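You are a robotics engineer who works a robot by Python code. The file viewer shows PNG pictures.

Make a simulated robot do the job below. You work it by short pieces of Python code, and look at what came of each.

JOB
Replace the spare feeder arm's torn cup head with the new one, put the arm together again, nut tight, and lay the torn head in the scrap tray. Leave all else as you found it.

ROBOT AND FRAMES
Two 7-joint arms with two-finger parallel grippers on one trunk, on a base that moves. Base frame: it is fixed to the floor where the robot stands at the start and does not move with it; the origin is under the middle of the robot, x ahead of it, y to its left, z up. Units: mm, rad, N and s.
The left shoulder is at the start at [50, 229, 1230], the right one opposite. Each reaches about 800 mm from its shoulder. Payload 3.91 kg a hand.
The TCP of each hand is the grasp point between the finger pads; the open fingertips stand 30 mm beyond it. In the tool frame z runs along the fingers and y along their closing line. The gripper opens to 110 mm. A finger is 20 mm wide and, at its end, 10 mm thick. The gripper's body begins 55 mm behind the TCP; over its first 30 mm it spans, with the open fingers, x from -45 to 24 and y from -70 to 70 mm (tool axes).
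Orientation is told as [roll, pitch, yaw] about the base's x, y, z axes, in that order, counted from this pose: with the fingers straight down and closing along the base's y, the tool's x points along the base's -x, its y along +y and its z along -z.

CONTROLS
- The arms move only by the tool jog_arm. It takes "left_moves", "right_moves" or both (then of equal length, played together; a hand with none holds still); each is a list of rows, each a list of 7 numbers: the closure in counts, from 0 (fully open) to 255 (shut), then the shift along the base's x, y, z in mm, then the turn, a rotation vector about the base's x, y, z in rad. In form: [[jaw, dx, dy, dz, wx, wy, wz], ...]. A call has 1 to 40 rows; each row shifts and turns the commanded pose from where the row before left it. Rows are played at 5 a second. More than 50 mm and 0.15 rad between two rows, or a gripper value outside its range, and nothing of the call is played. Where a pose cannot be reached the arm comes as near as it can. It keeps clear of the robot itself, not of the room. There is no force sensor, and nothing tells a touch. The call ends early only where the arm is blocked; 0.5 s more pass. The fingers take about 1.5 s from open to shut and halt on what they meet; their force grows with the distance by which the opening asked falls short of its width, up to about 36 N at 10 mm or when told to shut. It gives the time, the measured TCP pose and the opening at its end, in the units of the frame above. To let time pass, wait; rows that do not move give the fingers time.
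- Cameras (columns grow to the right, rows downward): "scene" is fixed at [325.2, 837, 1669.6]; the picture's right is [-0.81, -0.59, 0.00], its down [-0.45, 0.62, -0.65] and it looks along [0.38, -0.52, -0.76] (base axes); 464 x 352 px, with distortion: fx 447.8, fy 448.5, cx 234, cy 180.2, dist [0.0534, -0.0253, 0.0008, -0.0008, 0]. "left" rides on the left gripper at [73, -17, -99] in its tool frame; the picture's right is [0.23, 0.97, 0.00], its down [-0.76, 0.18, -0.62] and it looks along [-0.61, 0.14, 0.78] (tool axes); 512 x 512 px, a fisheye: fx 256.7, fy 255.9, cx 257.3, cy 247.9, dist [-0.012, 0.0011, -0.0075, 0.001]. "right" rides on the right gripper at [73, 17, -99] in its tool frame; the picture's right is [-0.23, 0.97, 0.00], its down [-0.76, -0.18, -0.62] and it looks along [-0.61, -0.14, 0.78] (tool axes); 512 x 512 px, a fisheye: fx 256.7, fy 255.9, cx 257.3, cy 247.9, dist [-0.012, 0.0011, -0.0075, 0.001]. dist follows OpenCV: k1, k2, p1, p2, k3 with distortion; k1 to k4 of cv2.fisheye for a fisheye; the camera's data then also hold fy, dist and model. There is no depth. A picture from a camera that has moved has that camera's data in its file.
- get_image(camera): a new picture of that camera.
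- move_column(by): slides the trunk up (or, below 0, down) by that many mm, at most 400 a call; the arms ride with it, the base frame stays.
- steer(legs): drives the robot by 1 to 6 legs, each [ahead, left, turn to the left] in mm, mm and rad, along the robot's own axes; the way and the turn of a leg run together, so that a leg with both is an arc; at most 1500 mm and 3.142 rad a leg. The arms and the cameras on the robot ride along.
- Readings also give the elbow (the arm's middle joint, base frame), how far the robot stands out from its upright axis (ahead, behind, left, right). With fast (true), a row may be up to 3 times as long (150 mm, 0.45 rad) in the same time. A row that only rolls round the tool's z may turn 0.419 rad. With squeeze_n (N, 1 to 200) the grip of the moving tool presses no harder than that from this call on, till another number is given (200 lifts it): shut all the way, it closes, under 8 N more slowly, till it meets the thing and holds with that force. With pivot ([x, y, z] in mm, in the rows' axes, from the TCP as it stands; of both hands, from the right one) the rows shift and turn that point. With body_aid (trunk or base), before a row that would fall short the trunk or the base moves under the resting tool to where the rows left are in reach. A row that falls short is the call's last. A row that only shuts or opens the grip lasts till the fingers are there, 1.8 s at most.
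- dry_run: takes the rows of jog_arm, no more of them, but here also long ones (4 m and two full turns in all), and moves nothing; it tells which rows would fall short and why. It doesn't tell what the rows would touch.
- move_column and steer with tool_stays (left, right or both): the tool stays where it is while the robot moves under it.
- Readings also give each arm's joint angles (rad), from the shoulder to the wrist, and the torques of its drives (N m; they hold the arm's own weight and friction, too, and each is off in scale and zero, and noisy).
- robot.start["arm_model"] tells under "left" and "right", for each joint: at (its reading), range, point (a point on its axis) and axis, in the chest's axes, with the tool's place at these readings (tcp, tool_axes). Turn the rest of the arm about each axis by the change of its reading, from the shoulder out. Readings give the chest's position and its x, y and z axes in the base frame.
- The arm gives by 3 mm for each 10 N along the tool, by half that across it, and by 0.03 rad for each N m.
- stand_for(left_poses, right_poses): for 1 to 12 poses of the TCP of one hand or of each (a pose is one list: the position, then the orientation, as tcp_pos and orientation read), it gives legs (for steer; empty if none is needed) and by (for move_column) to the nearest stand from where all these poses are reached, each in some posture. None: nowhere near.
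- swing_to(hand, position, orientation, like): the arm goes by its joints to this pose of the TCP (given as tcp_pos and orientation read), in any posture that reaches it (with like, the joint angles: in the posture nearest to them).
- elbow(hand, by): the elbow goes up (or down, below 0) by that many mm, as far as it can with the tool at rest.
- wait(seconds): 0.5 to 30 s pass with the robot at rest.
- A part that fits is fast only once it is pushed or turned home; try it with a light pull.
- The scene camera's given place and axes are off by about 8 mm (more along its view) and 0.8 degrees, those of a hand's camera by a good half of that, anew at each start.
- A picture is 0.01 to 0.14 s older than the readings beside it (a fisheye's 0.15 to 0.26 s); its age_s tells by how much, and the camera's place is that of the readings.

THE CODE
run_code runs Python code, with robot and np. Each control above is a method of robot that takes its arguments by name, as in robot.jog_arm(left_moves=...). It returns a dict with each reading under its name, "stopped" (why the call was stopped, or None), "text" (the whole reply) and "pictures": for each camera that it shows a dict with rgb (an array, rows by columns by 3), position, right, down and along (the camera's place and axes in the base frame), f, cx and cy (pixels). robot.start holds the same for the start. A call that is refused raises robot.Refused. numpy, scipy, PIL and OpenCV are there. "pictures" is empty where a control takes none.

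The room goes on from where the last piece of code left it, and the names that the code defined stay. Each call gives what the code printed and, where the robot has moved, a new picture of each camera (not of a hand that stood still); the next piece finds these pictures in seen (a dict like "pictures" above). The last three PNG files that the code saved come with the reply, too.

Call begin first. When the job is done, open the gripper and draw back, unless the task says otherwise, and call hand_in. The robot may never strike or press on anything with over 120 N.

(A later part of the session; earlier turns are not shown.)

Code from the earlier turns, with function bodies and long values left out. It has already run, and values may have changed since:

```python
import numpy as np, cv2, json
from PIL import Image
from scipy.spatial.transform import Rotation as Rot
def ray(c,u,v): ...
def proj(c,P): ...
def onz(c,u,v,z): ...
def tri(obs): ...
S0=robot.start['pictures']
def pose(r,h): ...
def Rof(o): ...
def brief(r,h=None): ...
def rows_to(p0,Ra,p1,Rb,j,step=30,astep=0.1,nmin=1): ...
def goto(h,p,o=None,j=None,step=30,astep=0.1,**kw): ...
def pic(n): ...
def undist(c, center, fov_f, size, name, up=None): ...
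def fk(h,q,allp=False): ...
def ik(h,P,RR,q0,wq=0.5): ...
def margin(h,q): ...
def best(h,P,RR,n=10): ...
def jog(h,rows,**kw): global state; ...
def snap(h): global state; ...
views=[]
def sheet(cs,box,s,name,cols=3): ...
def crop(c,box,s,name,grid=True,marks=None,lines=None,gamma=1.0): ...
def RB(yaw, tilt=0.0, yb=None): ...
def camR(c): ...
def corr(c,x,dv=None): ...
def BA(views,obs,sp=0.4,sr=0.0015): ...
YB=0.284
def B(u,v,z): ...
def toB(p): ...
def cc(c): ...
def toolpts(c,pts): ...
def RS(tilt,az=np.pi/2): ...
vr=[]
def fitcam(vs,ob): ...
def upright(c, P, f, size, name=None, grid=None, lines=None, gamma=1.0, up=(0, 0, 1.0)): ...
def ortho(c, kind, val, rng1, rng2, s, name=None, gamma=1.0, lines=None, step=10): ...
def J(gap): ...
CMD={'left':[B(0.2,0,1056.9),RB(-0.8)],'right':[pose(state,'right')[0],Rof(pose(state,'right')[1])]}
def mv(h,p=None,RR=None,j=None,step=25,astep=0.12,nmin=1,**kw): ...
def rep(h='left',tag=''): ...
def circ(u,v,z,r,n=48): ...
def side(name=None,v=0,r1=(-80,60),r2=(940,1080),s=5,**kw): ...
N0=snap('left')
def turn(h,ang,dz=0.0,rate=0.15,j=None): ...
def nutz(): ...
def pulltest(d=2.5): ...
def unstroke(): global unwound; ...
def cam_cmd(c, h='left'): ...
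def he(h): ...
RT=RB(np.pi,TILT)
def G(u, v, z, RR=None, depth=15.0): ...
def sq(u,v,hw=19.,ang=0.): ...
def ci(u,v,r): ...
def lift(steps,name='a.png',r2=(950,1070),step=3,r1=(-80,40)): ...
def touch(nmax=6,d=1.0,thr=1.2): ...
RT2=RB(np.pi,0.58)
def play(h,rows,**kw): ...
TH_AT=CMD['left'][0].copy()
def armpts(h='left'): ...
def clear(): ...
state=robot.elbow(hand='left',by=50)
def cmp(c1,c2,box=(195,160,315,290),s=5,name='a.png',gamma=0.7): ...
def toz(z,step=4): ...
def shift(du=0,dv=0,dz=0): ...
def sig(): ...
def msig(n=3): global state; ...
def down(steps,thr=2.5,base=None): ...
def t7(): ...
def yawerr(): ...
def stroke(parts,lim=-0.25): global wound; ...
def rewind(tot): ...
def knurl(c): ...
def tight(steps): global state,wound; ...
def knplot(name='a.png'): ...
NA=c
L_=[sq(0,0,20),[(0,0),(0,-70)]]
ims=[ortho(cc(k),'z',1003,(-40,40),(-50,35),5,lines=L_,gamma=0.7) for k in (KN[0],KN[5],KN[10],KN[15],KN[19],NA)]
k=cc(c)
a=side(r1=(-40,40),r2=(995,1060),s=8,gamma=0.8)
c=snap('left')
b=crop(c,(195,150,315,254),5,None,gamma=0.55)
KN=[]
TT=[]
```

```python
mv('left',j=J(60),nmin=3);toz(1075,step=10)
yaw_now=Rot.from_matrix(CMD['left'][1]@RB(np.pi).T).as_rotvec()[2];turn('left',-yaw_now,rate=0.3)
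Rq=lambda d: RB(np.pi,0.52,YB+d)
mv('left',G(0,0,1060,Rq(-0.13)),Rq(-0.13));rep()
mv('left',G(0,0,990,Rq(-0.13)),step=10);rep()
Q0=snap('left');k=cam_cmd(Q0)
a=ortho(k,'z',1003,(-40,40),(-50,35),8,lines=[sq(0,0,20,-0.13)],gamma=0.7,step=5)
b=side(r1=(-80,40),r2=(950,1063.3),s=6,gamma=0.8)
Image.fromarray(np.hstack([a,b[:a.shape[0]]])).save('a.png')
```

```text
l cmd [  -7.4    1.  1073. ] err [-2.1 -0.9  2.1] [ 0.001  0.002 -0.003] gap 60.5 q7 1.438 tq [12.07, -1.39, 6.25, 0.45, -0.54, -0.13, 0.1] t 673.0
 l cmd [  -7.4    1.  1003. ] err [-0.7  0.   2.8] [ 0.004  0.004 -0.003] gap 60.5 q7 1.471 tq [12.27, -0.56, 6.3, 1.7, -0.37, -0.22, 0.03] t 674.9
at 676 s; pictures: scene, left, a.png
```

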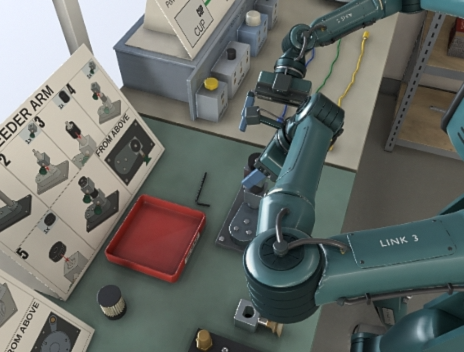

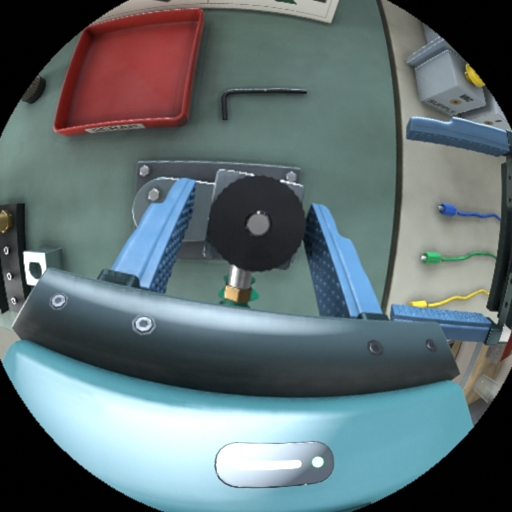

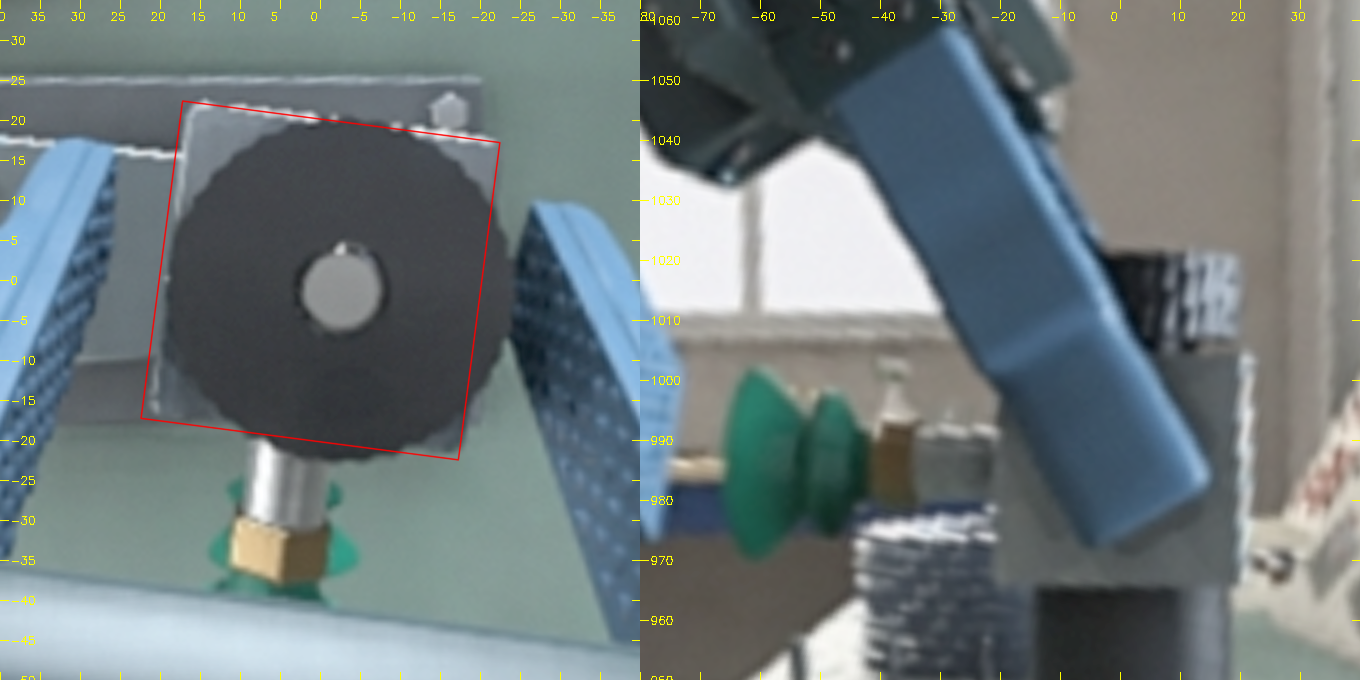

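```python
mv('left',G(0,-0.6,989,Rq(-0.125)),Rq(-0.125));mv('left',j=255);rep()
QS=[snap('left')]
for d in (-0.10,-0.075,-0.05,-0.025,0.0):
    mv('left',G(0,-0.6,989,Rq(d)),Rq(d));rep(tag='%.3f'%d);QS.append(snap('left'))
    if abs(t7())>1.7 or state['left_finger_gap']>41.5: break
ims=[ortho(cc(k),'z',1003,(-40,40),(-45,35),5,lines=[sq(0,0,20),[(0,0),(0,-70)]],gamma=0.6) for k in QS]
while len(ims)<6: ims.append(ims[0]*0)
Image.fromarray(np.vstack([np.hstack(ims[:3]),np.hstack(ims[3:])])).save('a.png')
```

```text
l cmd [  -7.4    0.3 1002. ] err [-0.8  1.2  0.9] [0.003 0.005 0.005] gap 40.1 q7 1.482 tq [11.24, -3.08, 6.46, 2.19, -0.25, -0.7, 0.09] t 677.4
-0.100 l cmd [  -7.4    0.1 1002. ] err [-0.7  1.4  0.9] [ 0.005  0.005 -0.012] gap 40.1 q7 1.487 tq [10.7, -3.34, 6.5, 1.46, -0.25, -0.59, 0.55] t 678.4
-0.075 l cmd [  -7.4   -0.  1002. ] err [-0.7  1.4  0.9] [ 0.006  0.004 -0.028] gap 40.1 q7 1.501 tq [10.88, -2.48, 6.78, 1.64, -0.02, -0.24, 0.76] t 679.4
-0.050 l cmd [  -7.4   -0.2 1002. ] err [-0.7  1.5  0.9] [ 0.004  0.008 -0.032] gap 40.1 q7 1.518 tq [11.09, -2.34, 6.78, 0.83, -0.16, -0.16, 0.92] t 680.5
-0.025 l cmd [  -7.5   -0.4 1002. ] err [-0.7  1.5  0.9] [ 0.002  0.008 -0.034] gap 40.1 q7 1.539 tq [10.9, -2.66, 6.89, 1.75, 0.13, -0.35, 0.94] t 681.5
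0.000 l cmd [  -7.5   -0.6 1002. ] err [-0.7  1.6  0.9] [ 0.004  0.007 -0.035] gap 40.1 q7 1.562 tq [10.89, -3.11, 6.7, 1.41, 0.02, -0.17, 1.01] t 682.5
at 683 s; pictures: scene, left, a.png
```

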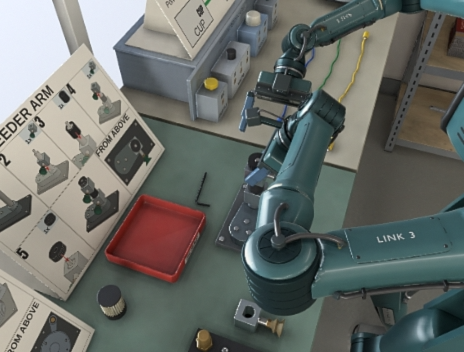

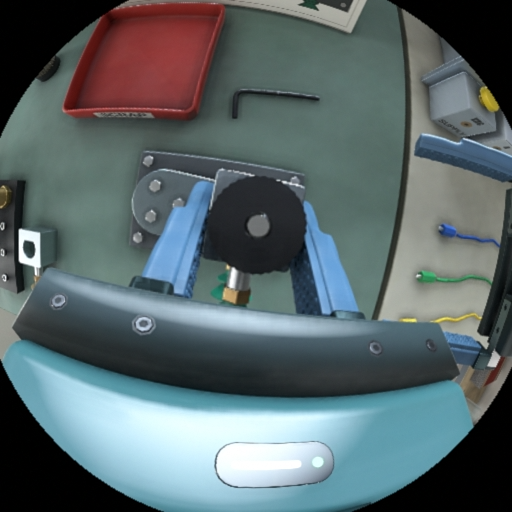

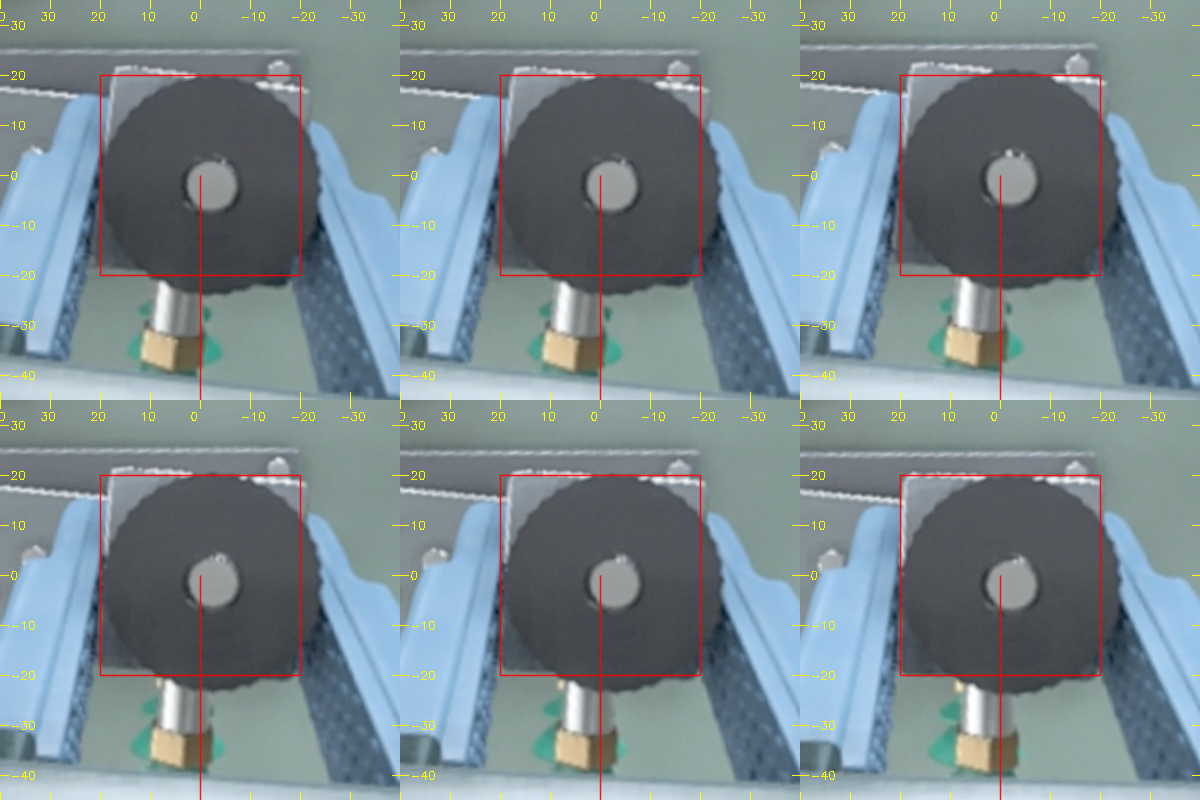

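```python
for d in (0.02,0.037):
    mv('left',G(0,-0.6,989,Rq(d)),Rq(d));rep(tag='%.3f'%d);QS.append(snap('left'))
mv('left',G(0,-0.6,989,Rq(0.004)),Rq(0.004));rep()
mv('left',j=J(60),nmin=4);rep();Q1=snap('left')
def polar(c):
    k=cc(c);im=ortho(k,'z',1019.5,(-25,25),(-25,25),10,step=1000).astype(np.float32).mean(2)
    m=(im<np.percentile(im[200:300,100:150],50)+18).astype(np.uint8);m=cv2.morphologyEx(m,cv2.MORPH_OPEN,np.ones((15,15),np.uint8))
    return im
ims=[ortho(cc(k),'z',1019.5,(-25,25),(-25,25),14,gamma=0.6,step=5) for k in (Q0,Q1)]
Image.fromarray(np.hstack(ims)).save('a.png')
toz(1075,step=12);mv('left',G(-25,-17,1070,RT),RT,j=J(90));rep()
c=snap('left');k=cc(c)
Image.fromarray(np.hstack([ortho(k,'z',z,(-45,45),(-80,35),7,lines=[sq(0,0,20),[(0,0),(0,-70)]],gamma=0.8) for z in (1003,917)])).save('b.png')
```

```text
0.020 l cmd [  -7.5   -0.7 1002. ] err [-0.7  1.5  0.9] [ 0.002  0.006 -0.032] gap 40.1 q7 1.585 tq [10.92, -2.46, 6.63, 1.28, 0.04, -0.14, 0.99] t 683.4
0.037 l cmd [  -7.4   -0.9 1002. ] err [-0.8  1.5  0.9] [ 0.002  0.006 -0.03 ] gap 40.1 q7 1.602 tq [10.98, -1.34, 6.35, 1.98, 0.08, 0.14, 0.89] t 684.4
 l cmd [  -7.5   -0.6 1002. ] err [-0.8  1.1  0.9] [-0.     0.004  0.011] gap 40.1 q7 1.611 tq [10.91, -1.39, 5.74, 2.81, -0.11, -0.43, -0.36] t 685.4
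 l cmd [  -7.5   -0.6 1002. ] err [-0.6  0.1  1.5] [0.006 0.    0.   ] gap 59.9 q7 1.602 tq [11.9, -1.0, 6.45, 1.24, -0.46, -0.11, 0.09] t 686.7
 l cmd [ -32.5  -17.  1083. ] err [-2.   1.5  0.4] [0.004 0.    0.003] gap 89.9 q7 1.649 tq [11.65, -1.31, 6.25, 0.51, -0.42, -0.08, 0.01] t 689.8
at 690 s; pictures: scene, left, a.png, b.png
```

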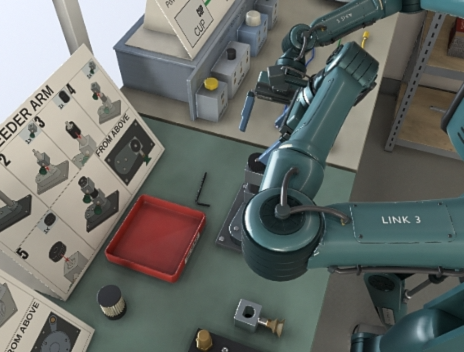

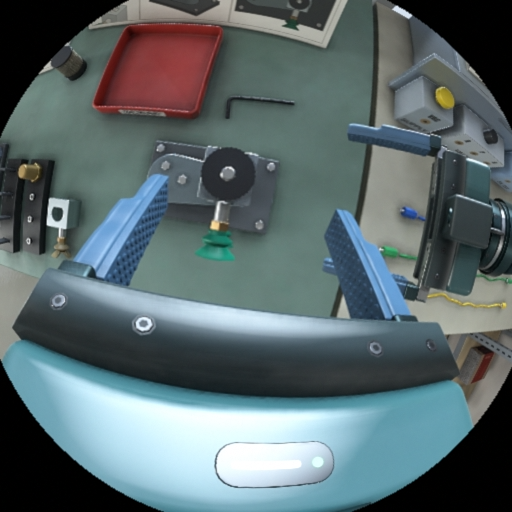

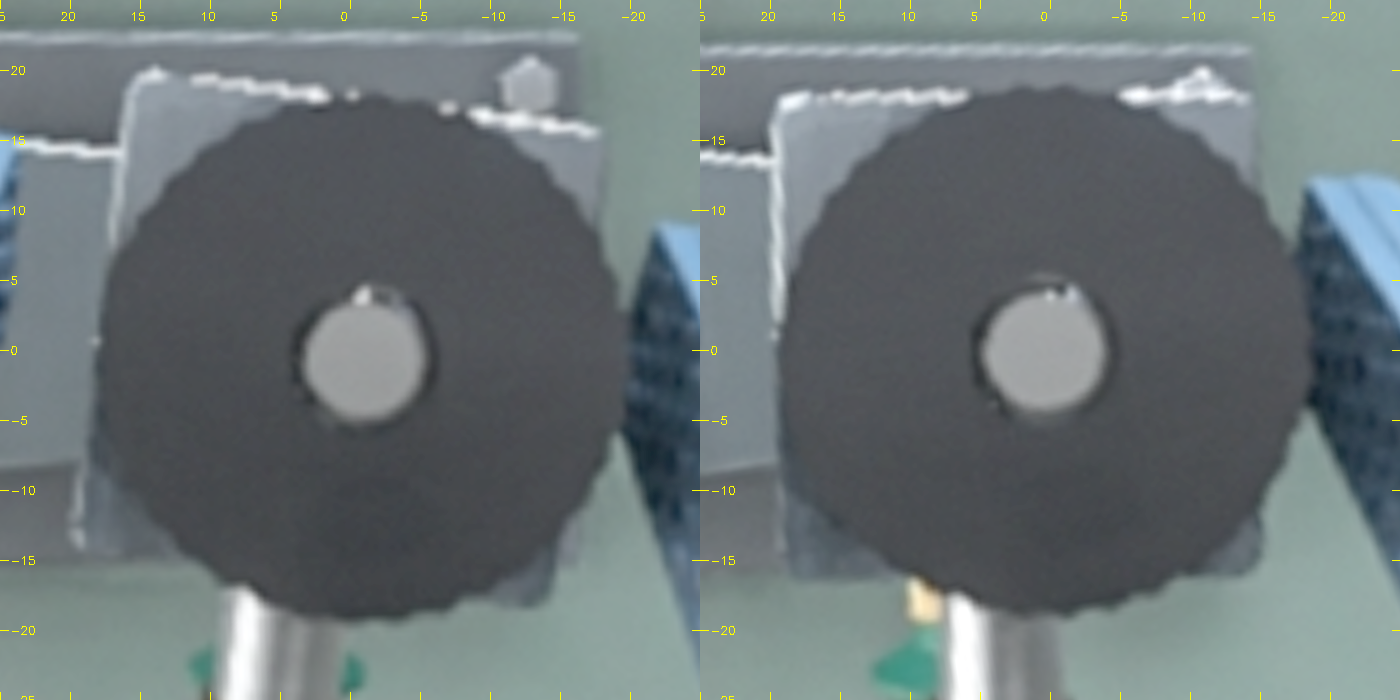

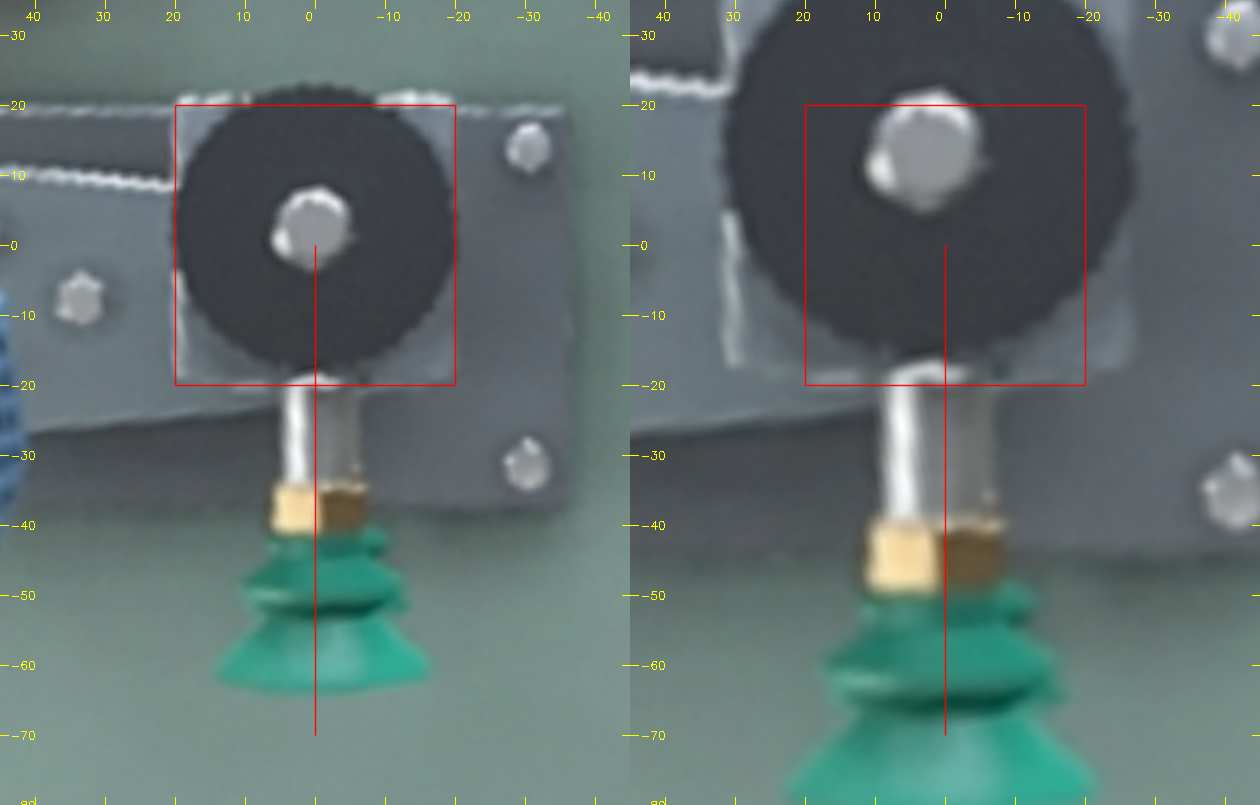

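```python
def phase(c):
    k=cc(c);im=ortho(k,'z',1019.5,(-25,25),(-25,25),10,step=1000).astype(np.float32).mean(2)
    sub=im[190:310,190:310];m=sub>(sub.max()*0+np.median(im[230:270,230:270])+np.median(im[230:270,110:150]))/2
    ys,xs=np.nonzero(m);cx,cy=xs.mean()+190,ys.mean()+190
    A=np.linspace(0,2*np.pi,720,endpoint=False);r=np.arange(172,198,1.)
    pol=cv2.remap(im,(cx+r[:,None]*np.cos(A)).astype(np.float32),(cy-r[:,None]*np.sin(A)).astype(np.float32),cv2.INTER_LINEAR)
    g=np.clip(pol,0,np.median(im[230:270,110:150])+25).mean(0);g=g-cv2.GaussianBlur(np.r_[g,g,g][None],(0,0),12)[0][720:1440]
    F=np.fft.rfft(g);n=20+np.argmax(abs(F[20:50]));return n,round(float(-np.angle(F[32])/32),3),round(float(abs(F[32])))
print([phase(c) for c in [Q0]+QS+[Q1]])
mv('left',G(-40,45,1060,RT),RT);c1=snap('left')
a=ortho(cc(c1),'z',917,(-45,45),(-80,35),7,lines=[[(0,0),(0,-70)]],gamma=0.8)
a2=ortho(cc(views[6]),'z',917,(-45,45),(-80,35),7,lines=[[(0,0),(0,-70)]],gamma=0.8)
Image.fromarray(np.hstack([a,a2])).save('b.png')
```

```text
[(np.int64(36), 0.037, 52), (np.int64(36), 0.038, 151), (np.int64(36), 0.049, 149), (np.int64(36), 0.054, 96), (np.int64(36), 0.08, 129), (np.int64(36), -0.097, 76), (np.int64(36), -0.074, 151), (np.int64(36), -0.045, 135), (np.int64(36), -0.029, 145), (np.int64(38), 0.084, 106)]
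at 692 s; pictures: scene, left, b.png
```

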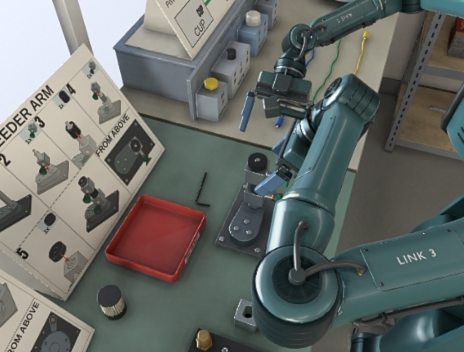

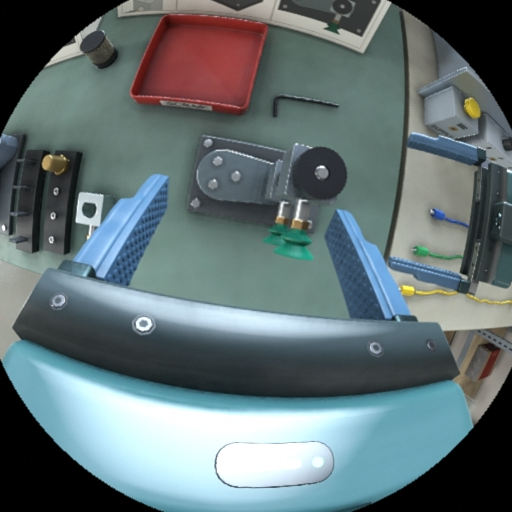

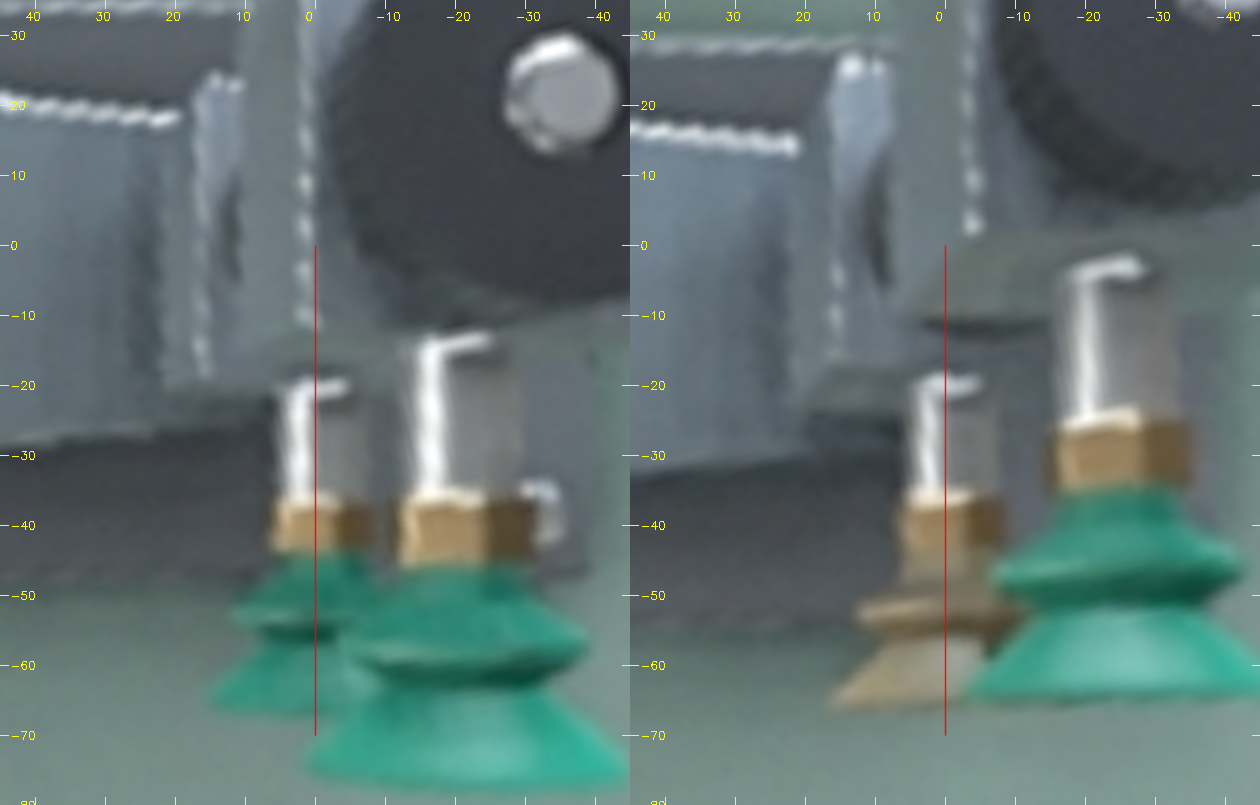

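```python
def prof(c):
    k=cc(c);im=ortho(k,'z',1019.5,(-25,25),(-25,25),10,step=1000).astype(np.float32).mean(2)
    sub=im[190:310,190:310];m=sub>(np.median(im[230:270,230:270])+np.median(im[230:270,110:150]))/2
    ys,xs=np.nonzero(m);cx,cy=xs.mean()+190,ys.mean()+190
    A=np.linspace(0,2*np.pi,720,endpoint=False);r=np.arange(172,198,1.)
    pol=cv2.remap(im,(cx+r[:,None]*np.cos(A)).astype(np.float32),(cy-r[:,None]*np.sin(A)).astype(np.float32),cv2.INTER_LINEAR)
    g=np.clip(pol,0,np.median(im[230:270,110:150])+25).mean(0);g=g-cv2.GaussianBlur(np.r_[g,g,g][None],(0,0),8)[0][720:1440]
    return g
ps=[prof(c) for c in [Q0]+QS+[Q1]]
print([(round(float(-np.angle(np.fft.rfft(g)[36])/36),3),round(float(abs(np.fft.rfft(g)[36])))) for g in ps])
Image.fromarray(cv2.resize(np.clip(128+np.array(ps)*40,0,255).astype(np.uint8),None,fx=2,fy=30,interpolation=cv2.INTER_NEAREST)).save('a.png')
```

```text
[(0.038, 412), (0.047, 367), (0.052, 355), (0.067, 333), (-0.086, 358), (-0.06, 332), (-0.038, 393), (-0.02, 394), (-0.0, 444), (0.005, 253)]
at 692 s; pictures: a.png
```

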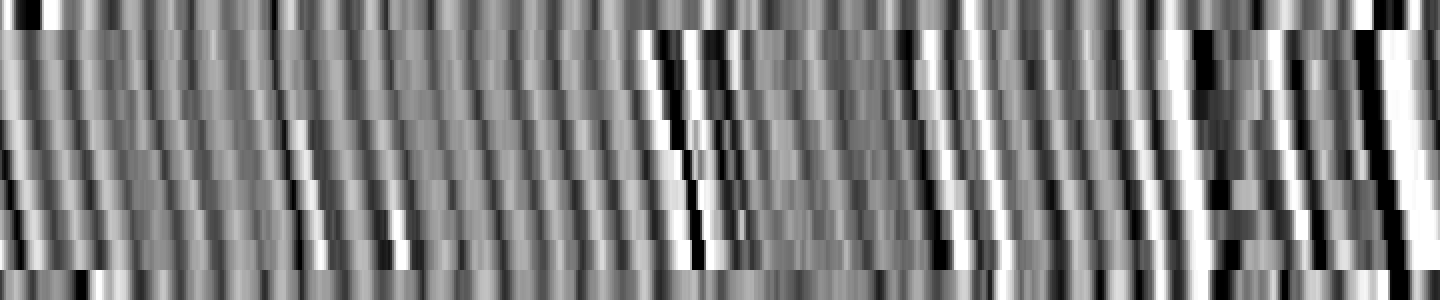

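```python
mv('left',B(0.5,0.2,1080),RB(np.pi),j=J(54));toz(1045,step=10);toz(1036.3,step=4);rep()
a=side(r1=(-40,40),r2=(995,1060),s=8,gamma=0.8)
c=snap('left');b=crop(c,(195,150,315,254),5,None,gamma=0.55)
Image.fromarray(np.hstack([a,b])).save('b.png')
mv('left',j=255);rep();KN=[snap('left')];TT=[]
for i in range(7):
    tight([0.01])
    if TT[-1]<-0.62: break
knplot();rep()
```

```text
l cmd [   0.5    0.2 1036.3] err [-1.6  0.1  0.1] [ 0.004 -0.    -0.004] gap 54.1 q7 1.253 tq [12.85, -1.09, 6.16, 0.92, -0.02, -0.13, 0.09] t 695.5
 l cmd [   0.5    0.2 1036.3] err [-1.1 -0.7  0.6] [ 0.002 -0.    -0.004] gap 36.3 q7 1.253 tq [13.38, -0.76, 6.46, 0.73, 0.05, -0.09, 0.09] t 697.6
wound 27.95 t7 [-0.13, -0.16] yawerr 0.003 gap 36.3 j1 15.8
wound 27.96 t7 [-0.27, -0.15] yawerr 0.011 gap 36.3 j1 16.1
wound 27.97 t7 [-0.34, -0.3] yawerr 0.012 gap 36.3 j1 15.2
wound 27.98 t7 [-0.43, -0.52] yawerr 0.015 gap 36.3 j1 15.0
wound 27.99 t7 [-0.54, -0.4] yawerr 0.015 gap 36.3 j1 14.6
wound 28.00 t7 [-0.61, -0.37] yawerr 0.011 gap 36.3 j1 15.0
wound 28.01 t7 [-0.47, -0.4] yawerr 0.013 gap 36.3 j1 15.7
 l cmd [   0.5    0.2 1036.3] err [-1.1 -0.6  0.6] [ 0.001 -0.     0.013] gap 36.3 q7 1.203 tq [15.69, -0.78, 8.45, 1.15, -0.19, -0.04, -0.4] t 705.1
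at 705 s; pictures: scene, left, b.png, a.png
```

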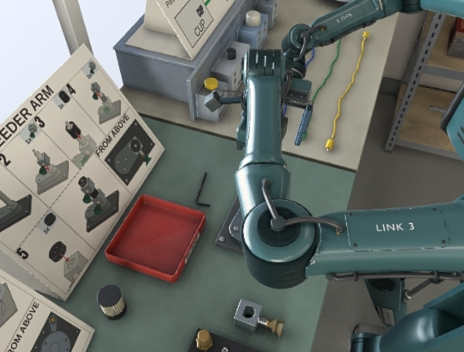

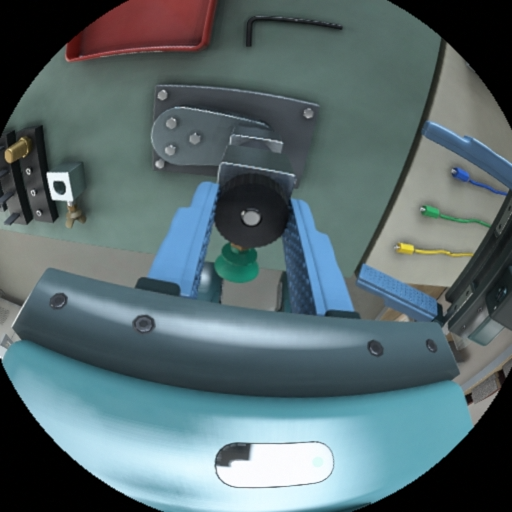

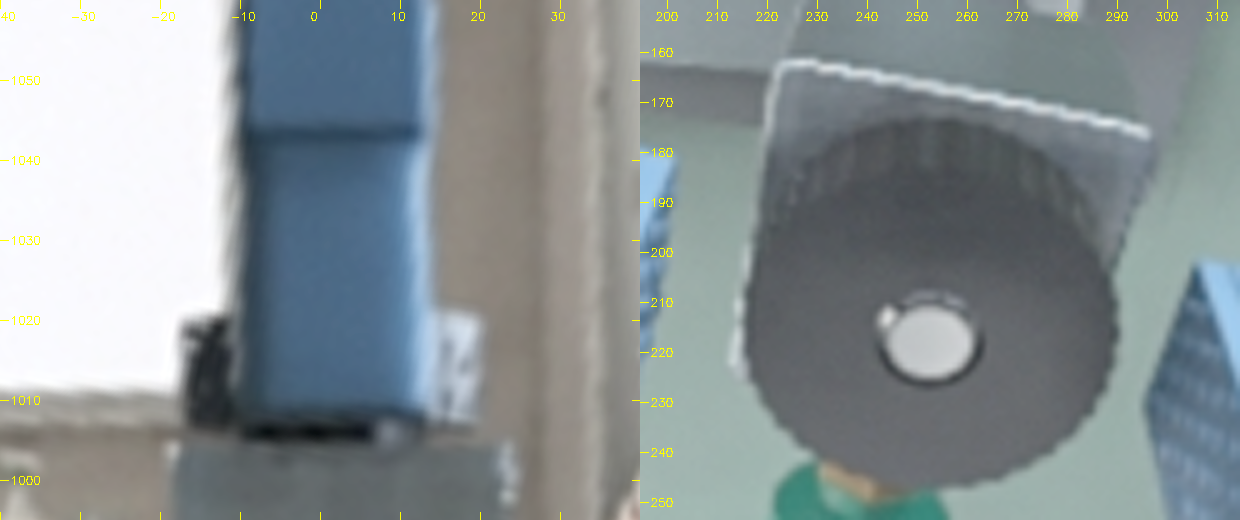

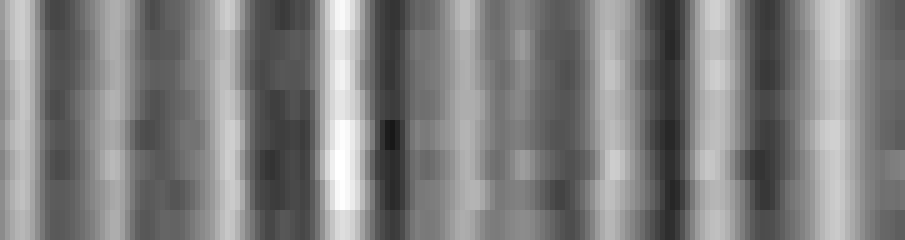

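```python
turn('left',0.012);mv('left',j=J(58),nmin=4);toz(1080,step=10)
mv('left',G(-25,-17,1070,RT),RT,j=J(80));rep()
c=snap('left');ortho(cc(c),'z',1003,(-45,45),(-80,35),7,'b.png',lines=[sq(0,0,20),[(0,0),(0,-70)]],gamma=0.8)
mv('left',G(10,150,1065,RT2),RT2,j=J(58));mv('left',G(0,180,990,RT2));mv('left',G(-66,236,925,RT2));rep()
mv('left',TH_AT+[0,0,12],step=8);rep()
c=snap('left');ortho(cam_cmd(c),'z',886.5,(-275,-195),(-105,-25),9,'a.png',lines=[sq(-66,236,20),ci(-66,236,11.5)],step=5);
```

```text
l cmd [ -32.5  -17.  1083. ] err [-1.8  1.3  0.8] [-0.002  0.005  0.001] gap 80.0 q7 1.646 tq [11.8, -1.88, 6.18, 0.0, -0.32, -0.12, 0.04] t 710.3
 l cmd [-74.2 236.  937.5] err [-0.8  0.9 -0.4] [ 0.002  0.005 -0.002] gap 58.0 q7 1.278 tq [5.8, 1.93, 4.78, 2.48, -0.48, -0.23, 0.11] t 715.2
 l cmd [-74.2 236.  894.2] err [-1.9  1.9 -0. ] [ 0.001  0.004 -0.003] gap 58.0 q7 1.379 tq [6.27, 2.65, 4.69, 2.46, -0.47, -0.32, 0.08] t 716.9
at 717 s; pictures: scene, left, b.png, a.png
```

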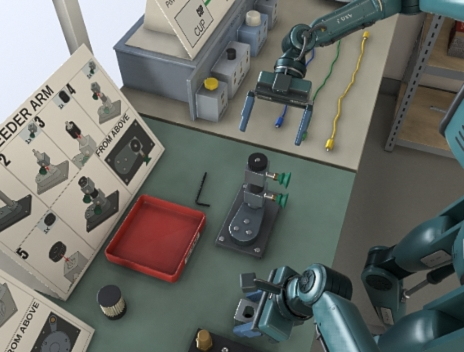

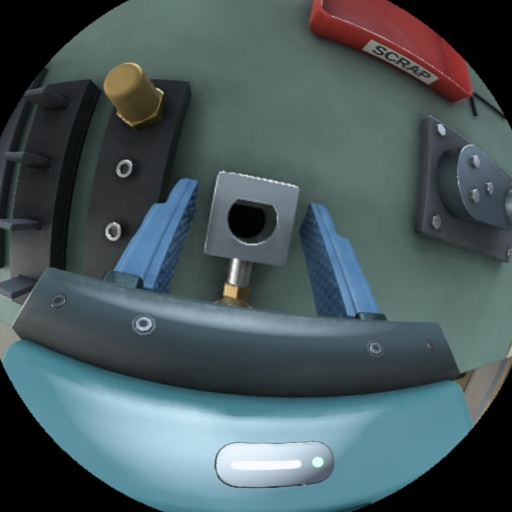

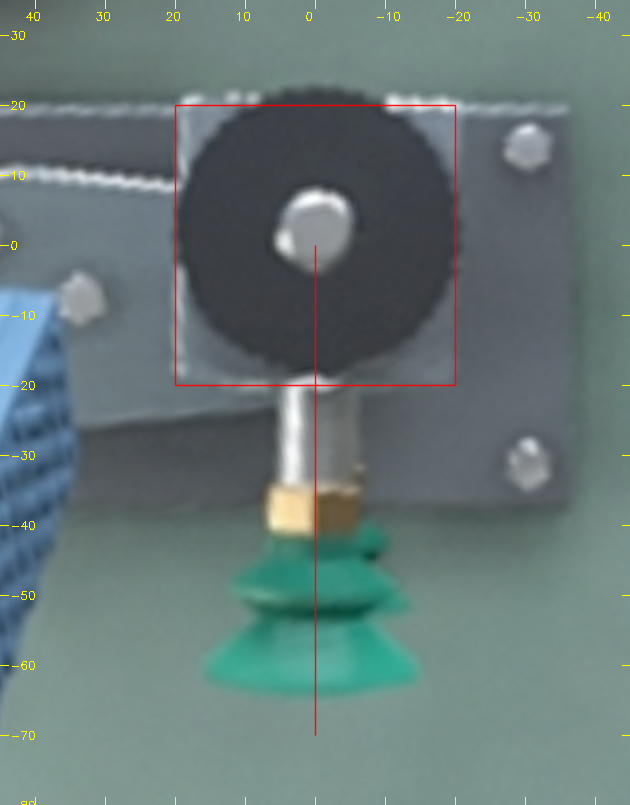

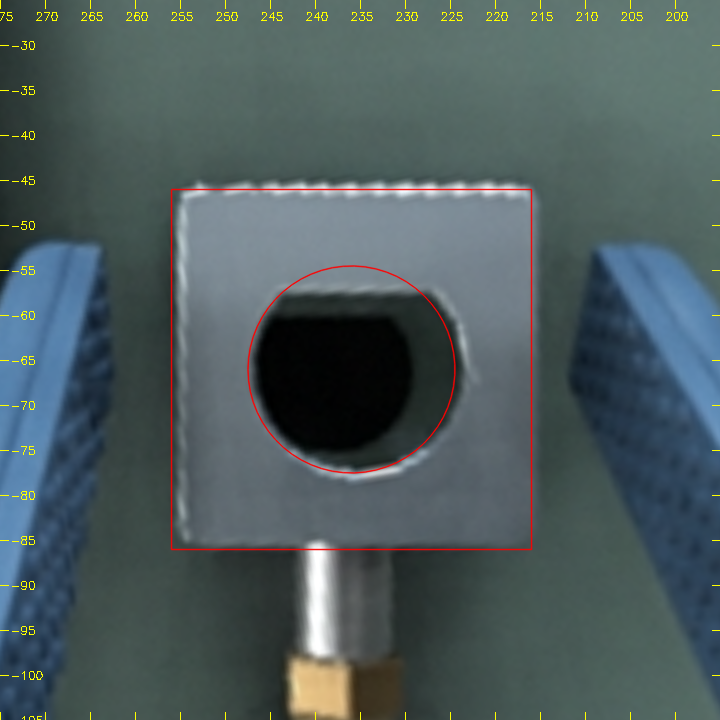

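```python
mv('left',TH_AT+[0,0,3.2],step=5);mv('left',j=255);rep()
mv('left',G(-66,236,925,RT2),step=8);mv('left',G(0,185,975,RT2));
rows=rows_to(CMD['left'][0],CMD['left'][1],G(186,139,975,RT2),RT2,255,25)+rows_to(G(186,139,975,RT2),RT2,G(186,139,872,RT2),RT2,255,25)
txt=robot.dry_run(left_moves=rows)['text'];print(txt)
if 'every row' in txt:
    mv('left',G(186,139,975,RT2));mv('left',G(186,139,920,RT2),step=15);rep();clear()
    c=snap('left');ortho(cam_cmd(c),'z',878,(-260,-20),(60,300),3.5,'a.png',step=20)
```

```text
l cmd [-74.2 236.  885.4] err [-1.2  0.4  0.4] [ 0.001  0.004 -0.003] gap 39.7 q7 1.396 tq [6.69, 3.12, 4.56, 2.66, -0.34, -0.18, 0.05] t 719.1
every row is in reach
 l cmd [177.8 139.  932.5] err [-1.3  0.9 -0.8] [ 0.002  0.005 -0.003] gap 39.7 q7 0.972 tq [15.4, 0.03, 7.41, 1.04, -0.32, -0.48, 0.0] t 725.5
dist of stud top to arm segments [310, 173, 172, 175] [[-147.0, 333.0, 1155.0], [-68.0, 281.0, 1132.0], [73.0, 139.0, 1091.0], [103.0, 139.0, 1045.0], [177.0, 140.0, 932.0]]
at 726 s; pictures: scene, left, a.png
```

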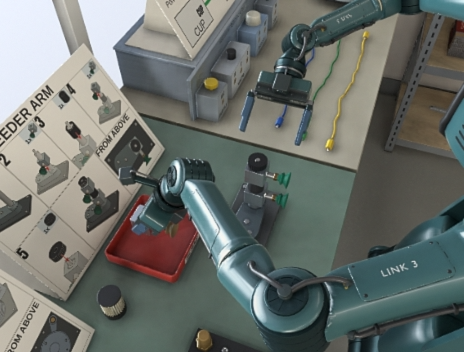

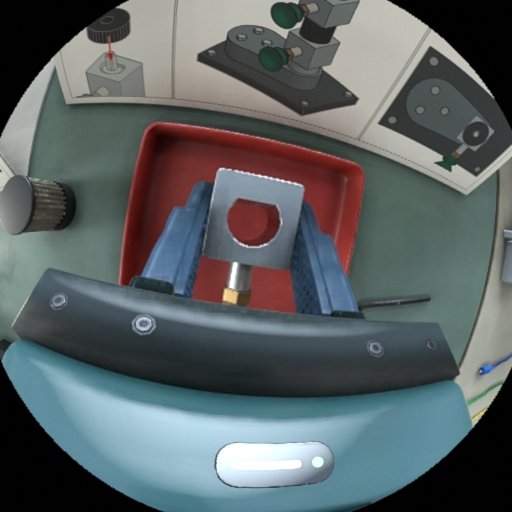

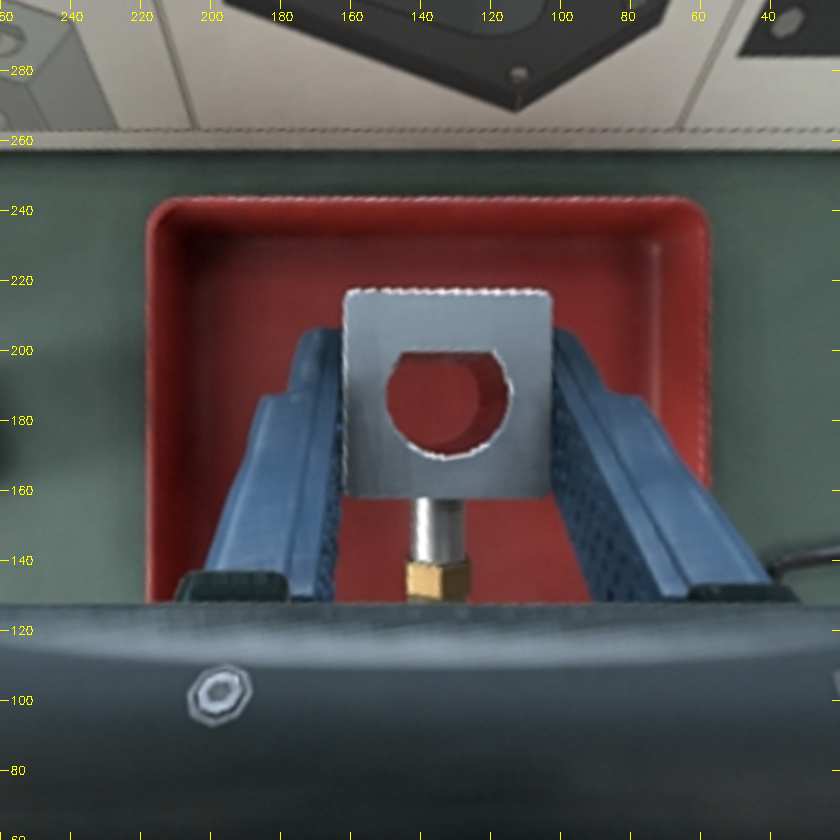

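```python
toz(900,step=8);toz(893,step=3);rep();print(touch(10,thr=1.8))
```

```text
l cmd [177.8 139.  893. ] err [-0.4  0.2  0.1] [ 0.001  0.007 -0.004] gap 39.7 q7 0.986 tq [14.6, -0.47, 6.68, 1.29, -0.48, -0.66, 0.07] t 728.4
d=-0.04 l cmd [177.8 139.  892. ] err [-1.2  1.2  0.9] [ 0.001  0.003 -0.002] gap 39.7 q7 0.986 tq [14.92, -0.18, 6.83, 1.58, -0.37, -0.54, 0.08] t 731.3
d=-0.27 l cmd [177.8 139.  891. ] err [-3.   1.4 -1.1] [ 0.001  0.003 -0.002] gap 39.7 q7 0.99 tq [15.35, -0.1, 6.55, 1.49, -0.41, -0.55, 0.06] t 732.8
d=-2.25 l cmd [177.8 139.  890. ] err [-1.8  1.2 -0.5] [ 0.001  0.003 -0.002] gap 39.7 q7 0.988 tq [13.29, 0.27, 5.67, 1.79, -0.2, -0.33, 0.07] t 734.5
True
at 735 s; pictures: scene, left
```

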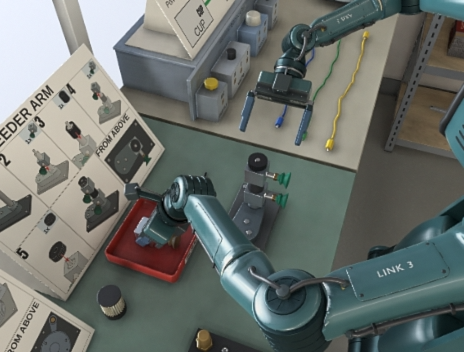

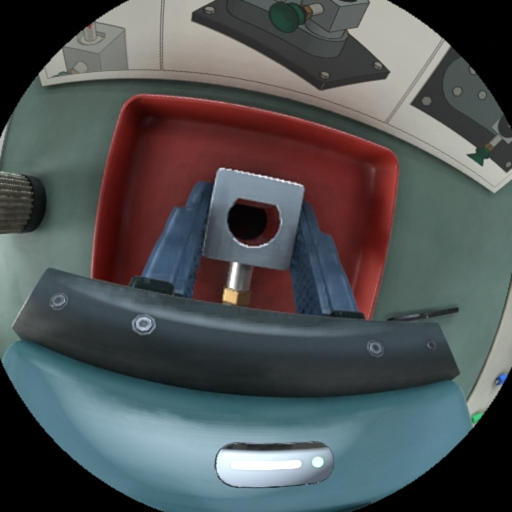

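```python
shift(dz=0.6);mv('left',j=J(62),nmin=4);toz(935,step=8);mv('left',G(120,139,1080,RT2),step=25,j=J(62))
mv('left',G(40,100,1110,RT2),j=0);rep()
c=snap('left');ortho(cc(c),'z',870,(-270,170),(-130,270),2.5,'a.png',step=20)
cr=snap('right')
Image.fromarray(np.hstack([ortho(cc(x),'v',-20,(-80,40),(860,1035),5,gamma=0.7) for x in (vr[3],cr)])).save('b.png')
```

```text
l cmd [  31.8  100.  1122.5] err [-1.8  0.9  1.9] [ 0.001 -0.    -0.003] gap 109.9 q7 1.255 tq [11.55, -1.66, 6.63, -0.1, -0.4, -0.31, -0.01] t 740.6
at 742 s; pictures: scene, left, a.png, b.png
```

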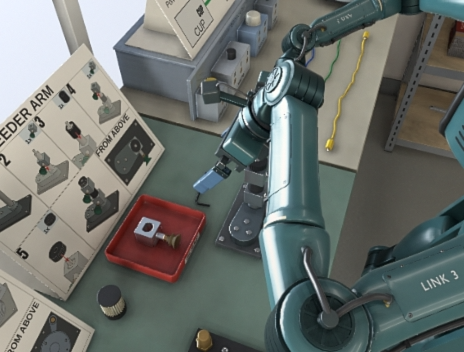

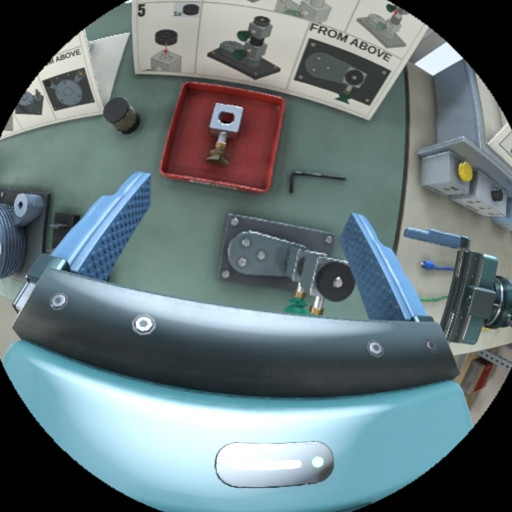

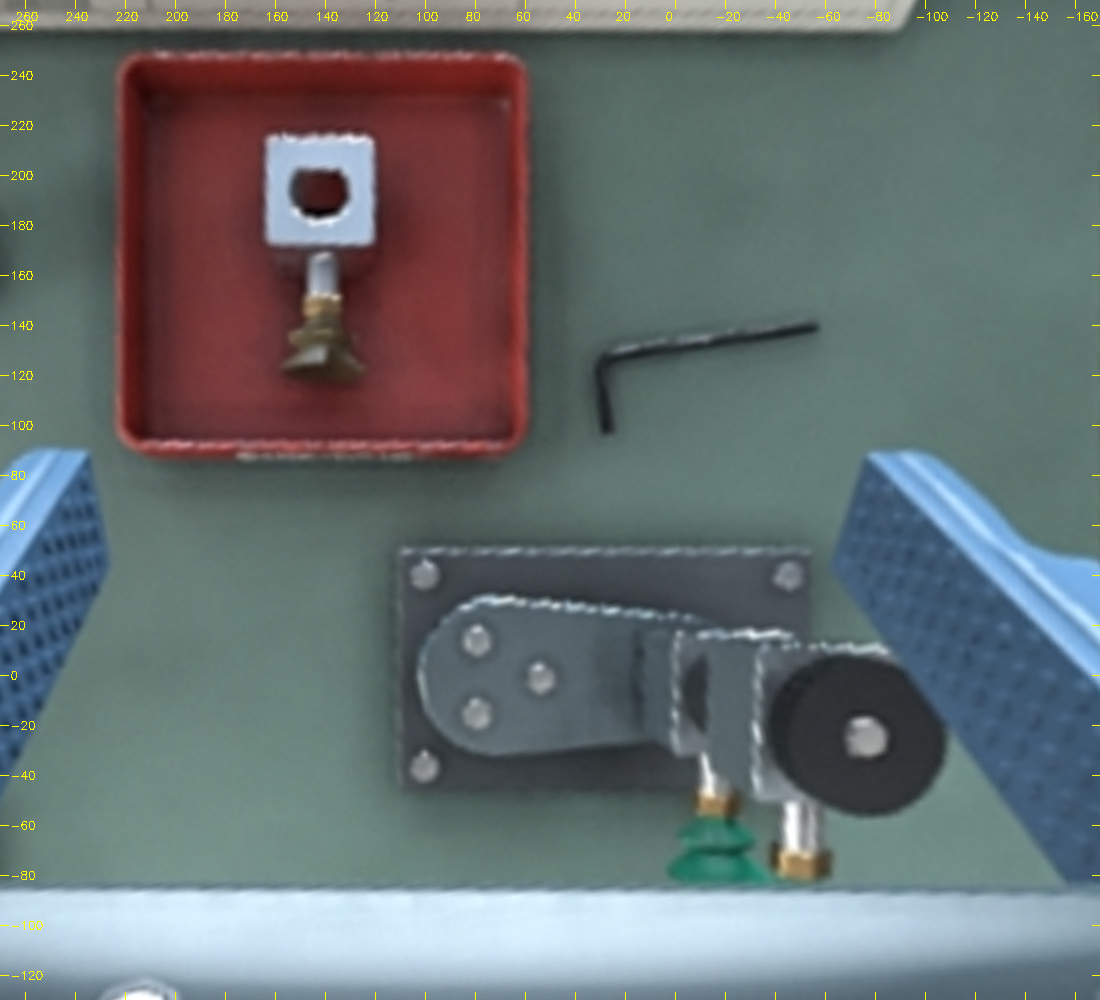

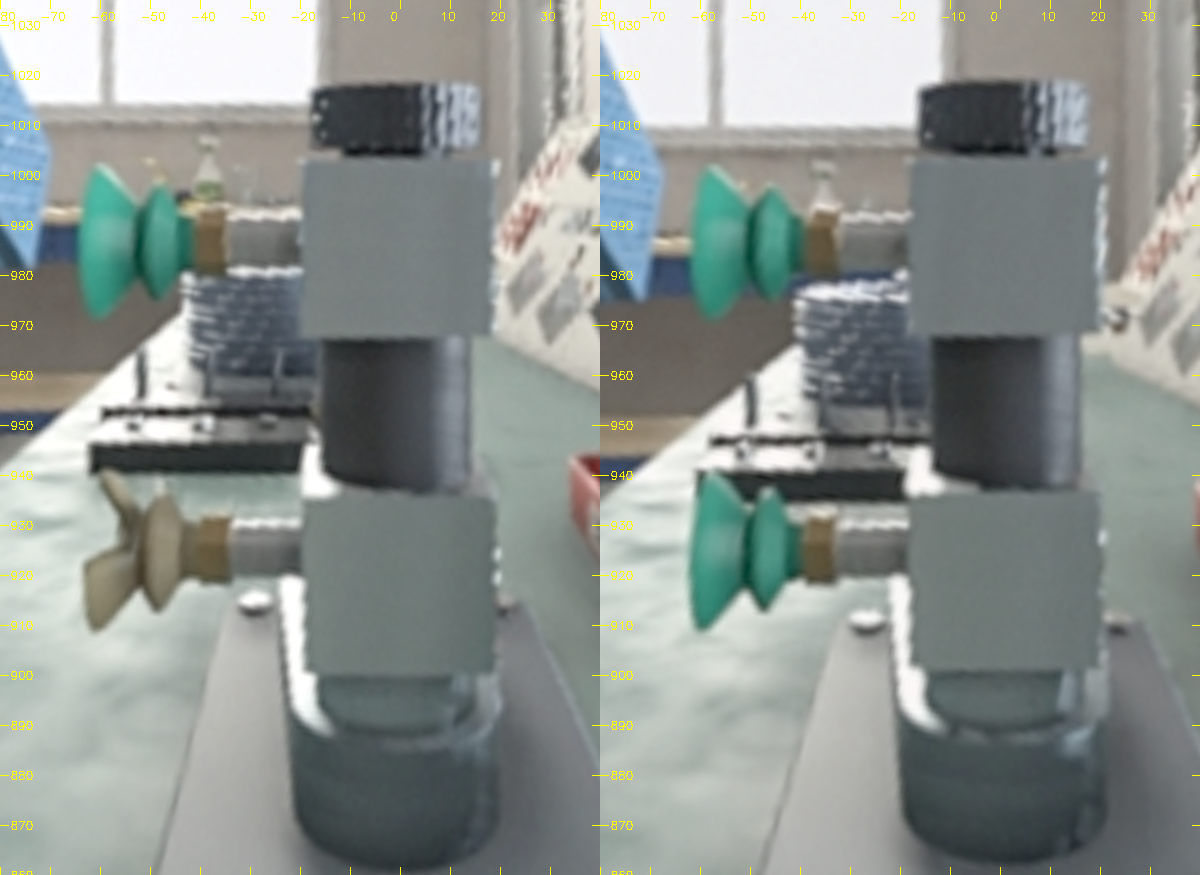

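```python
mv('right',B(-20,-230,1080));mv('right',B(-110,-370,1150),RS(0.3))
mv('left',B(0,150,1170),RB(np.pi,0.2));mv('left',B(-100,200,1180),RB(np.pi,0.0))
state=robot.steer(legs=[[-220,0,0]]);brief(state)
state=robot.wait(seconds=2)
s1=pic('scene')
a=cv2.resize(S0['scene']['rgb'],None,fx=1.7,fy=1.7,interpolation=cv2.INTER_CUBIC);b=cv2.resize(s1['rgb'],None,fx=1.7,fy=1.7,interpolation=cv2.INTER_CUBIC)
Image.fromarray(np.hstack([a,b])).save('a.png')
```

```text
left [278.0, 442.6, 1181.4] [0.001, -0.002, -2.871] gap 109.9 q [1.731, 1.122, -1.25, 2.131, -1.246, 1.922, 1.077] tq [8.78, -2.74, 5.12, -1.19, 0.04, -0.15, 0.05]
right [426.5, -110.9, 1151.0] [0.004, -0.306, 1.842] gap 110.0 q [1.532, 1.433, -1.171, 2.105, -1.15, 1.684, 2.321] tq [6.2, -0.04, 6.53, -1.36, 0.16, -0.1, -0.1]
t 750.2 stopped None chest [14.2, 94.6, 1231.2]
at 752 s; pictures: scene, right, left, a.png
```

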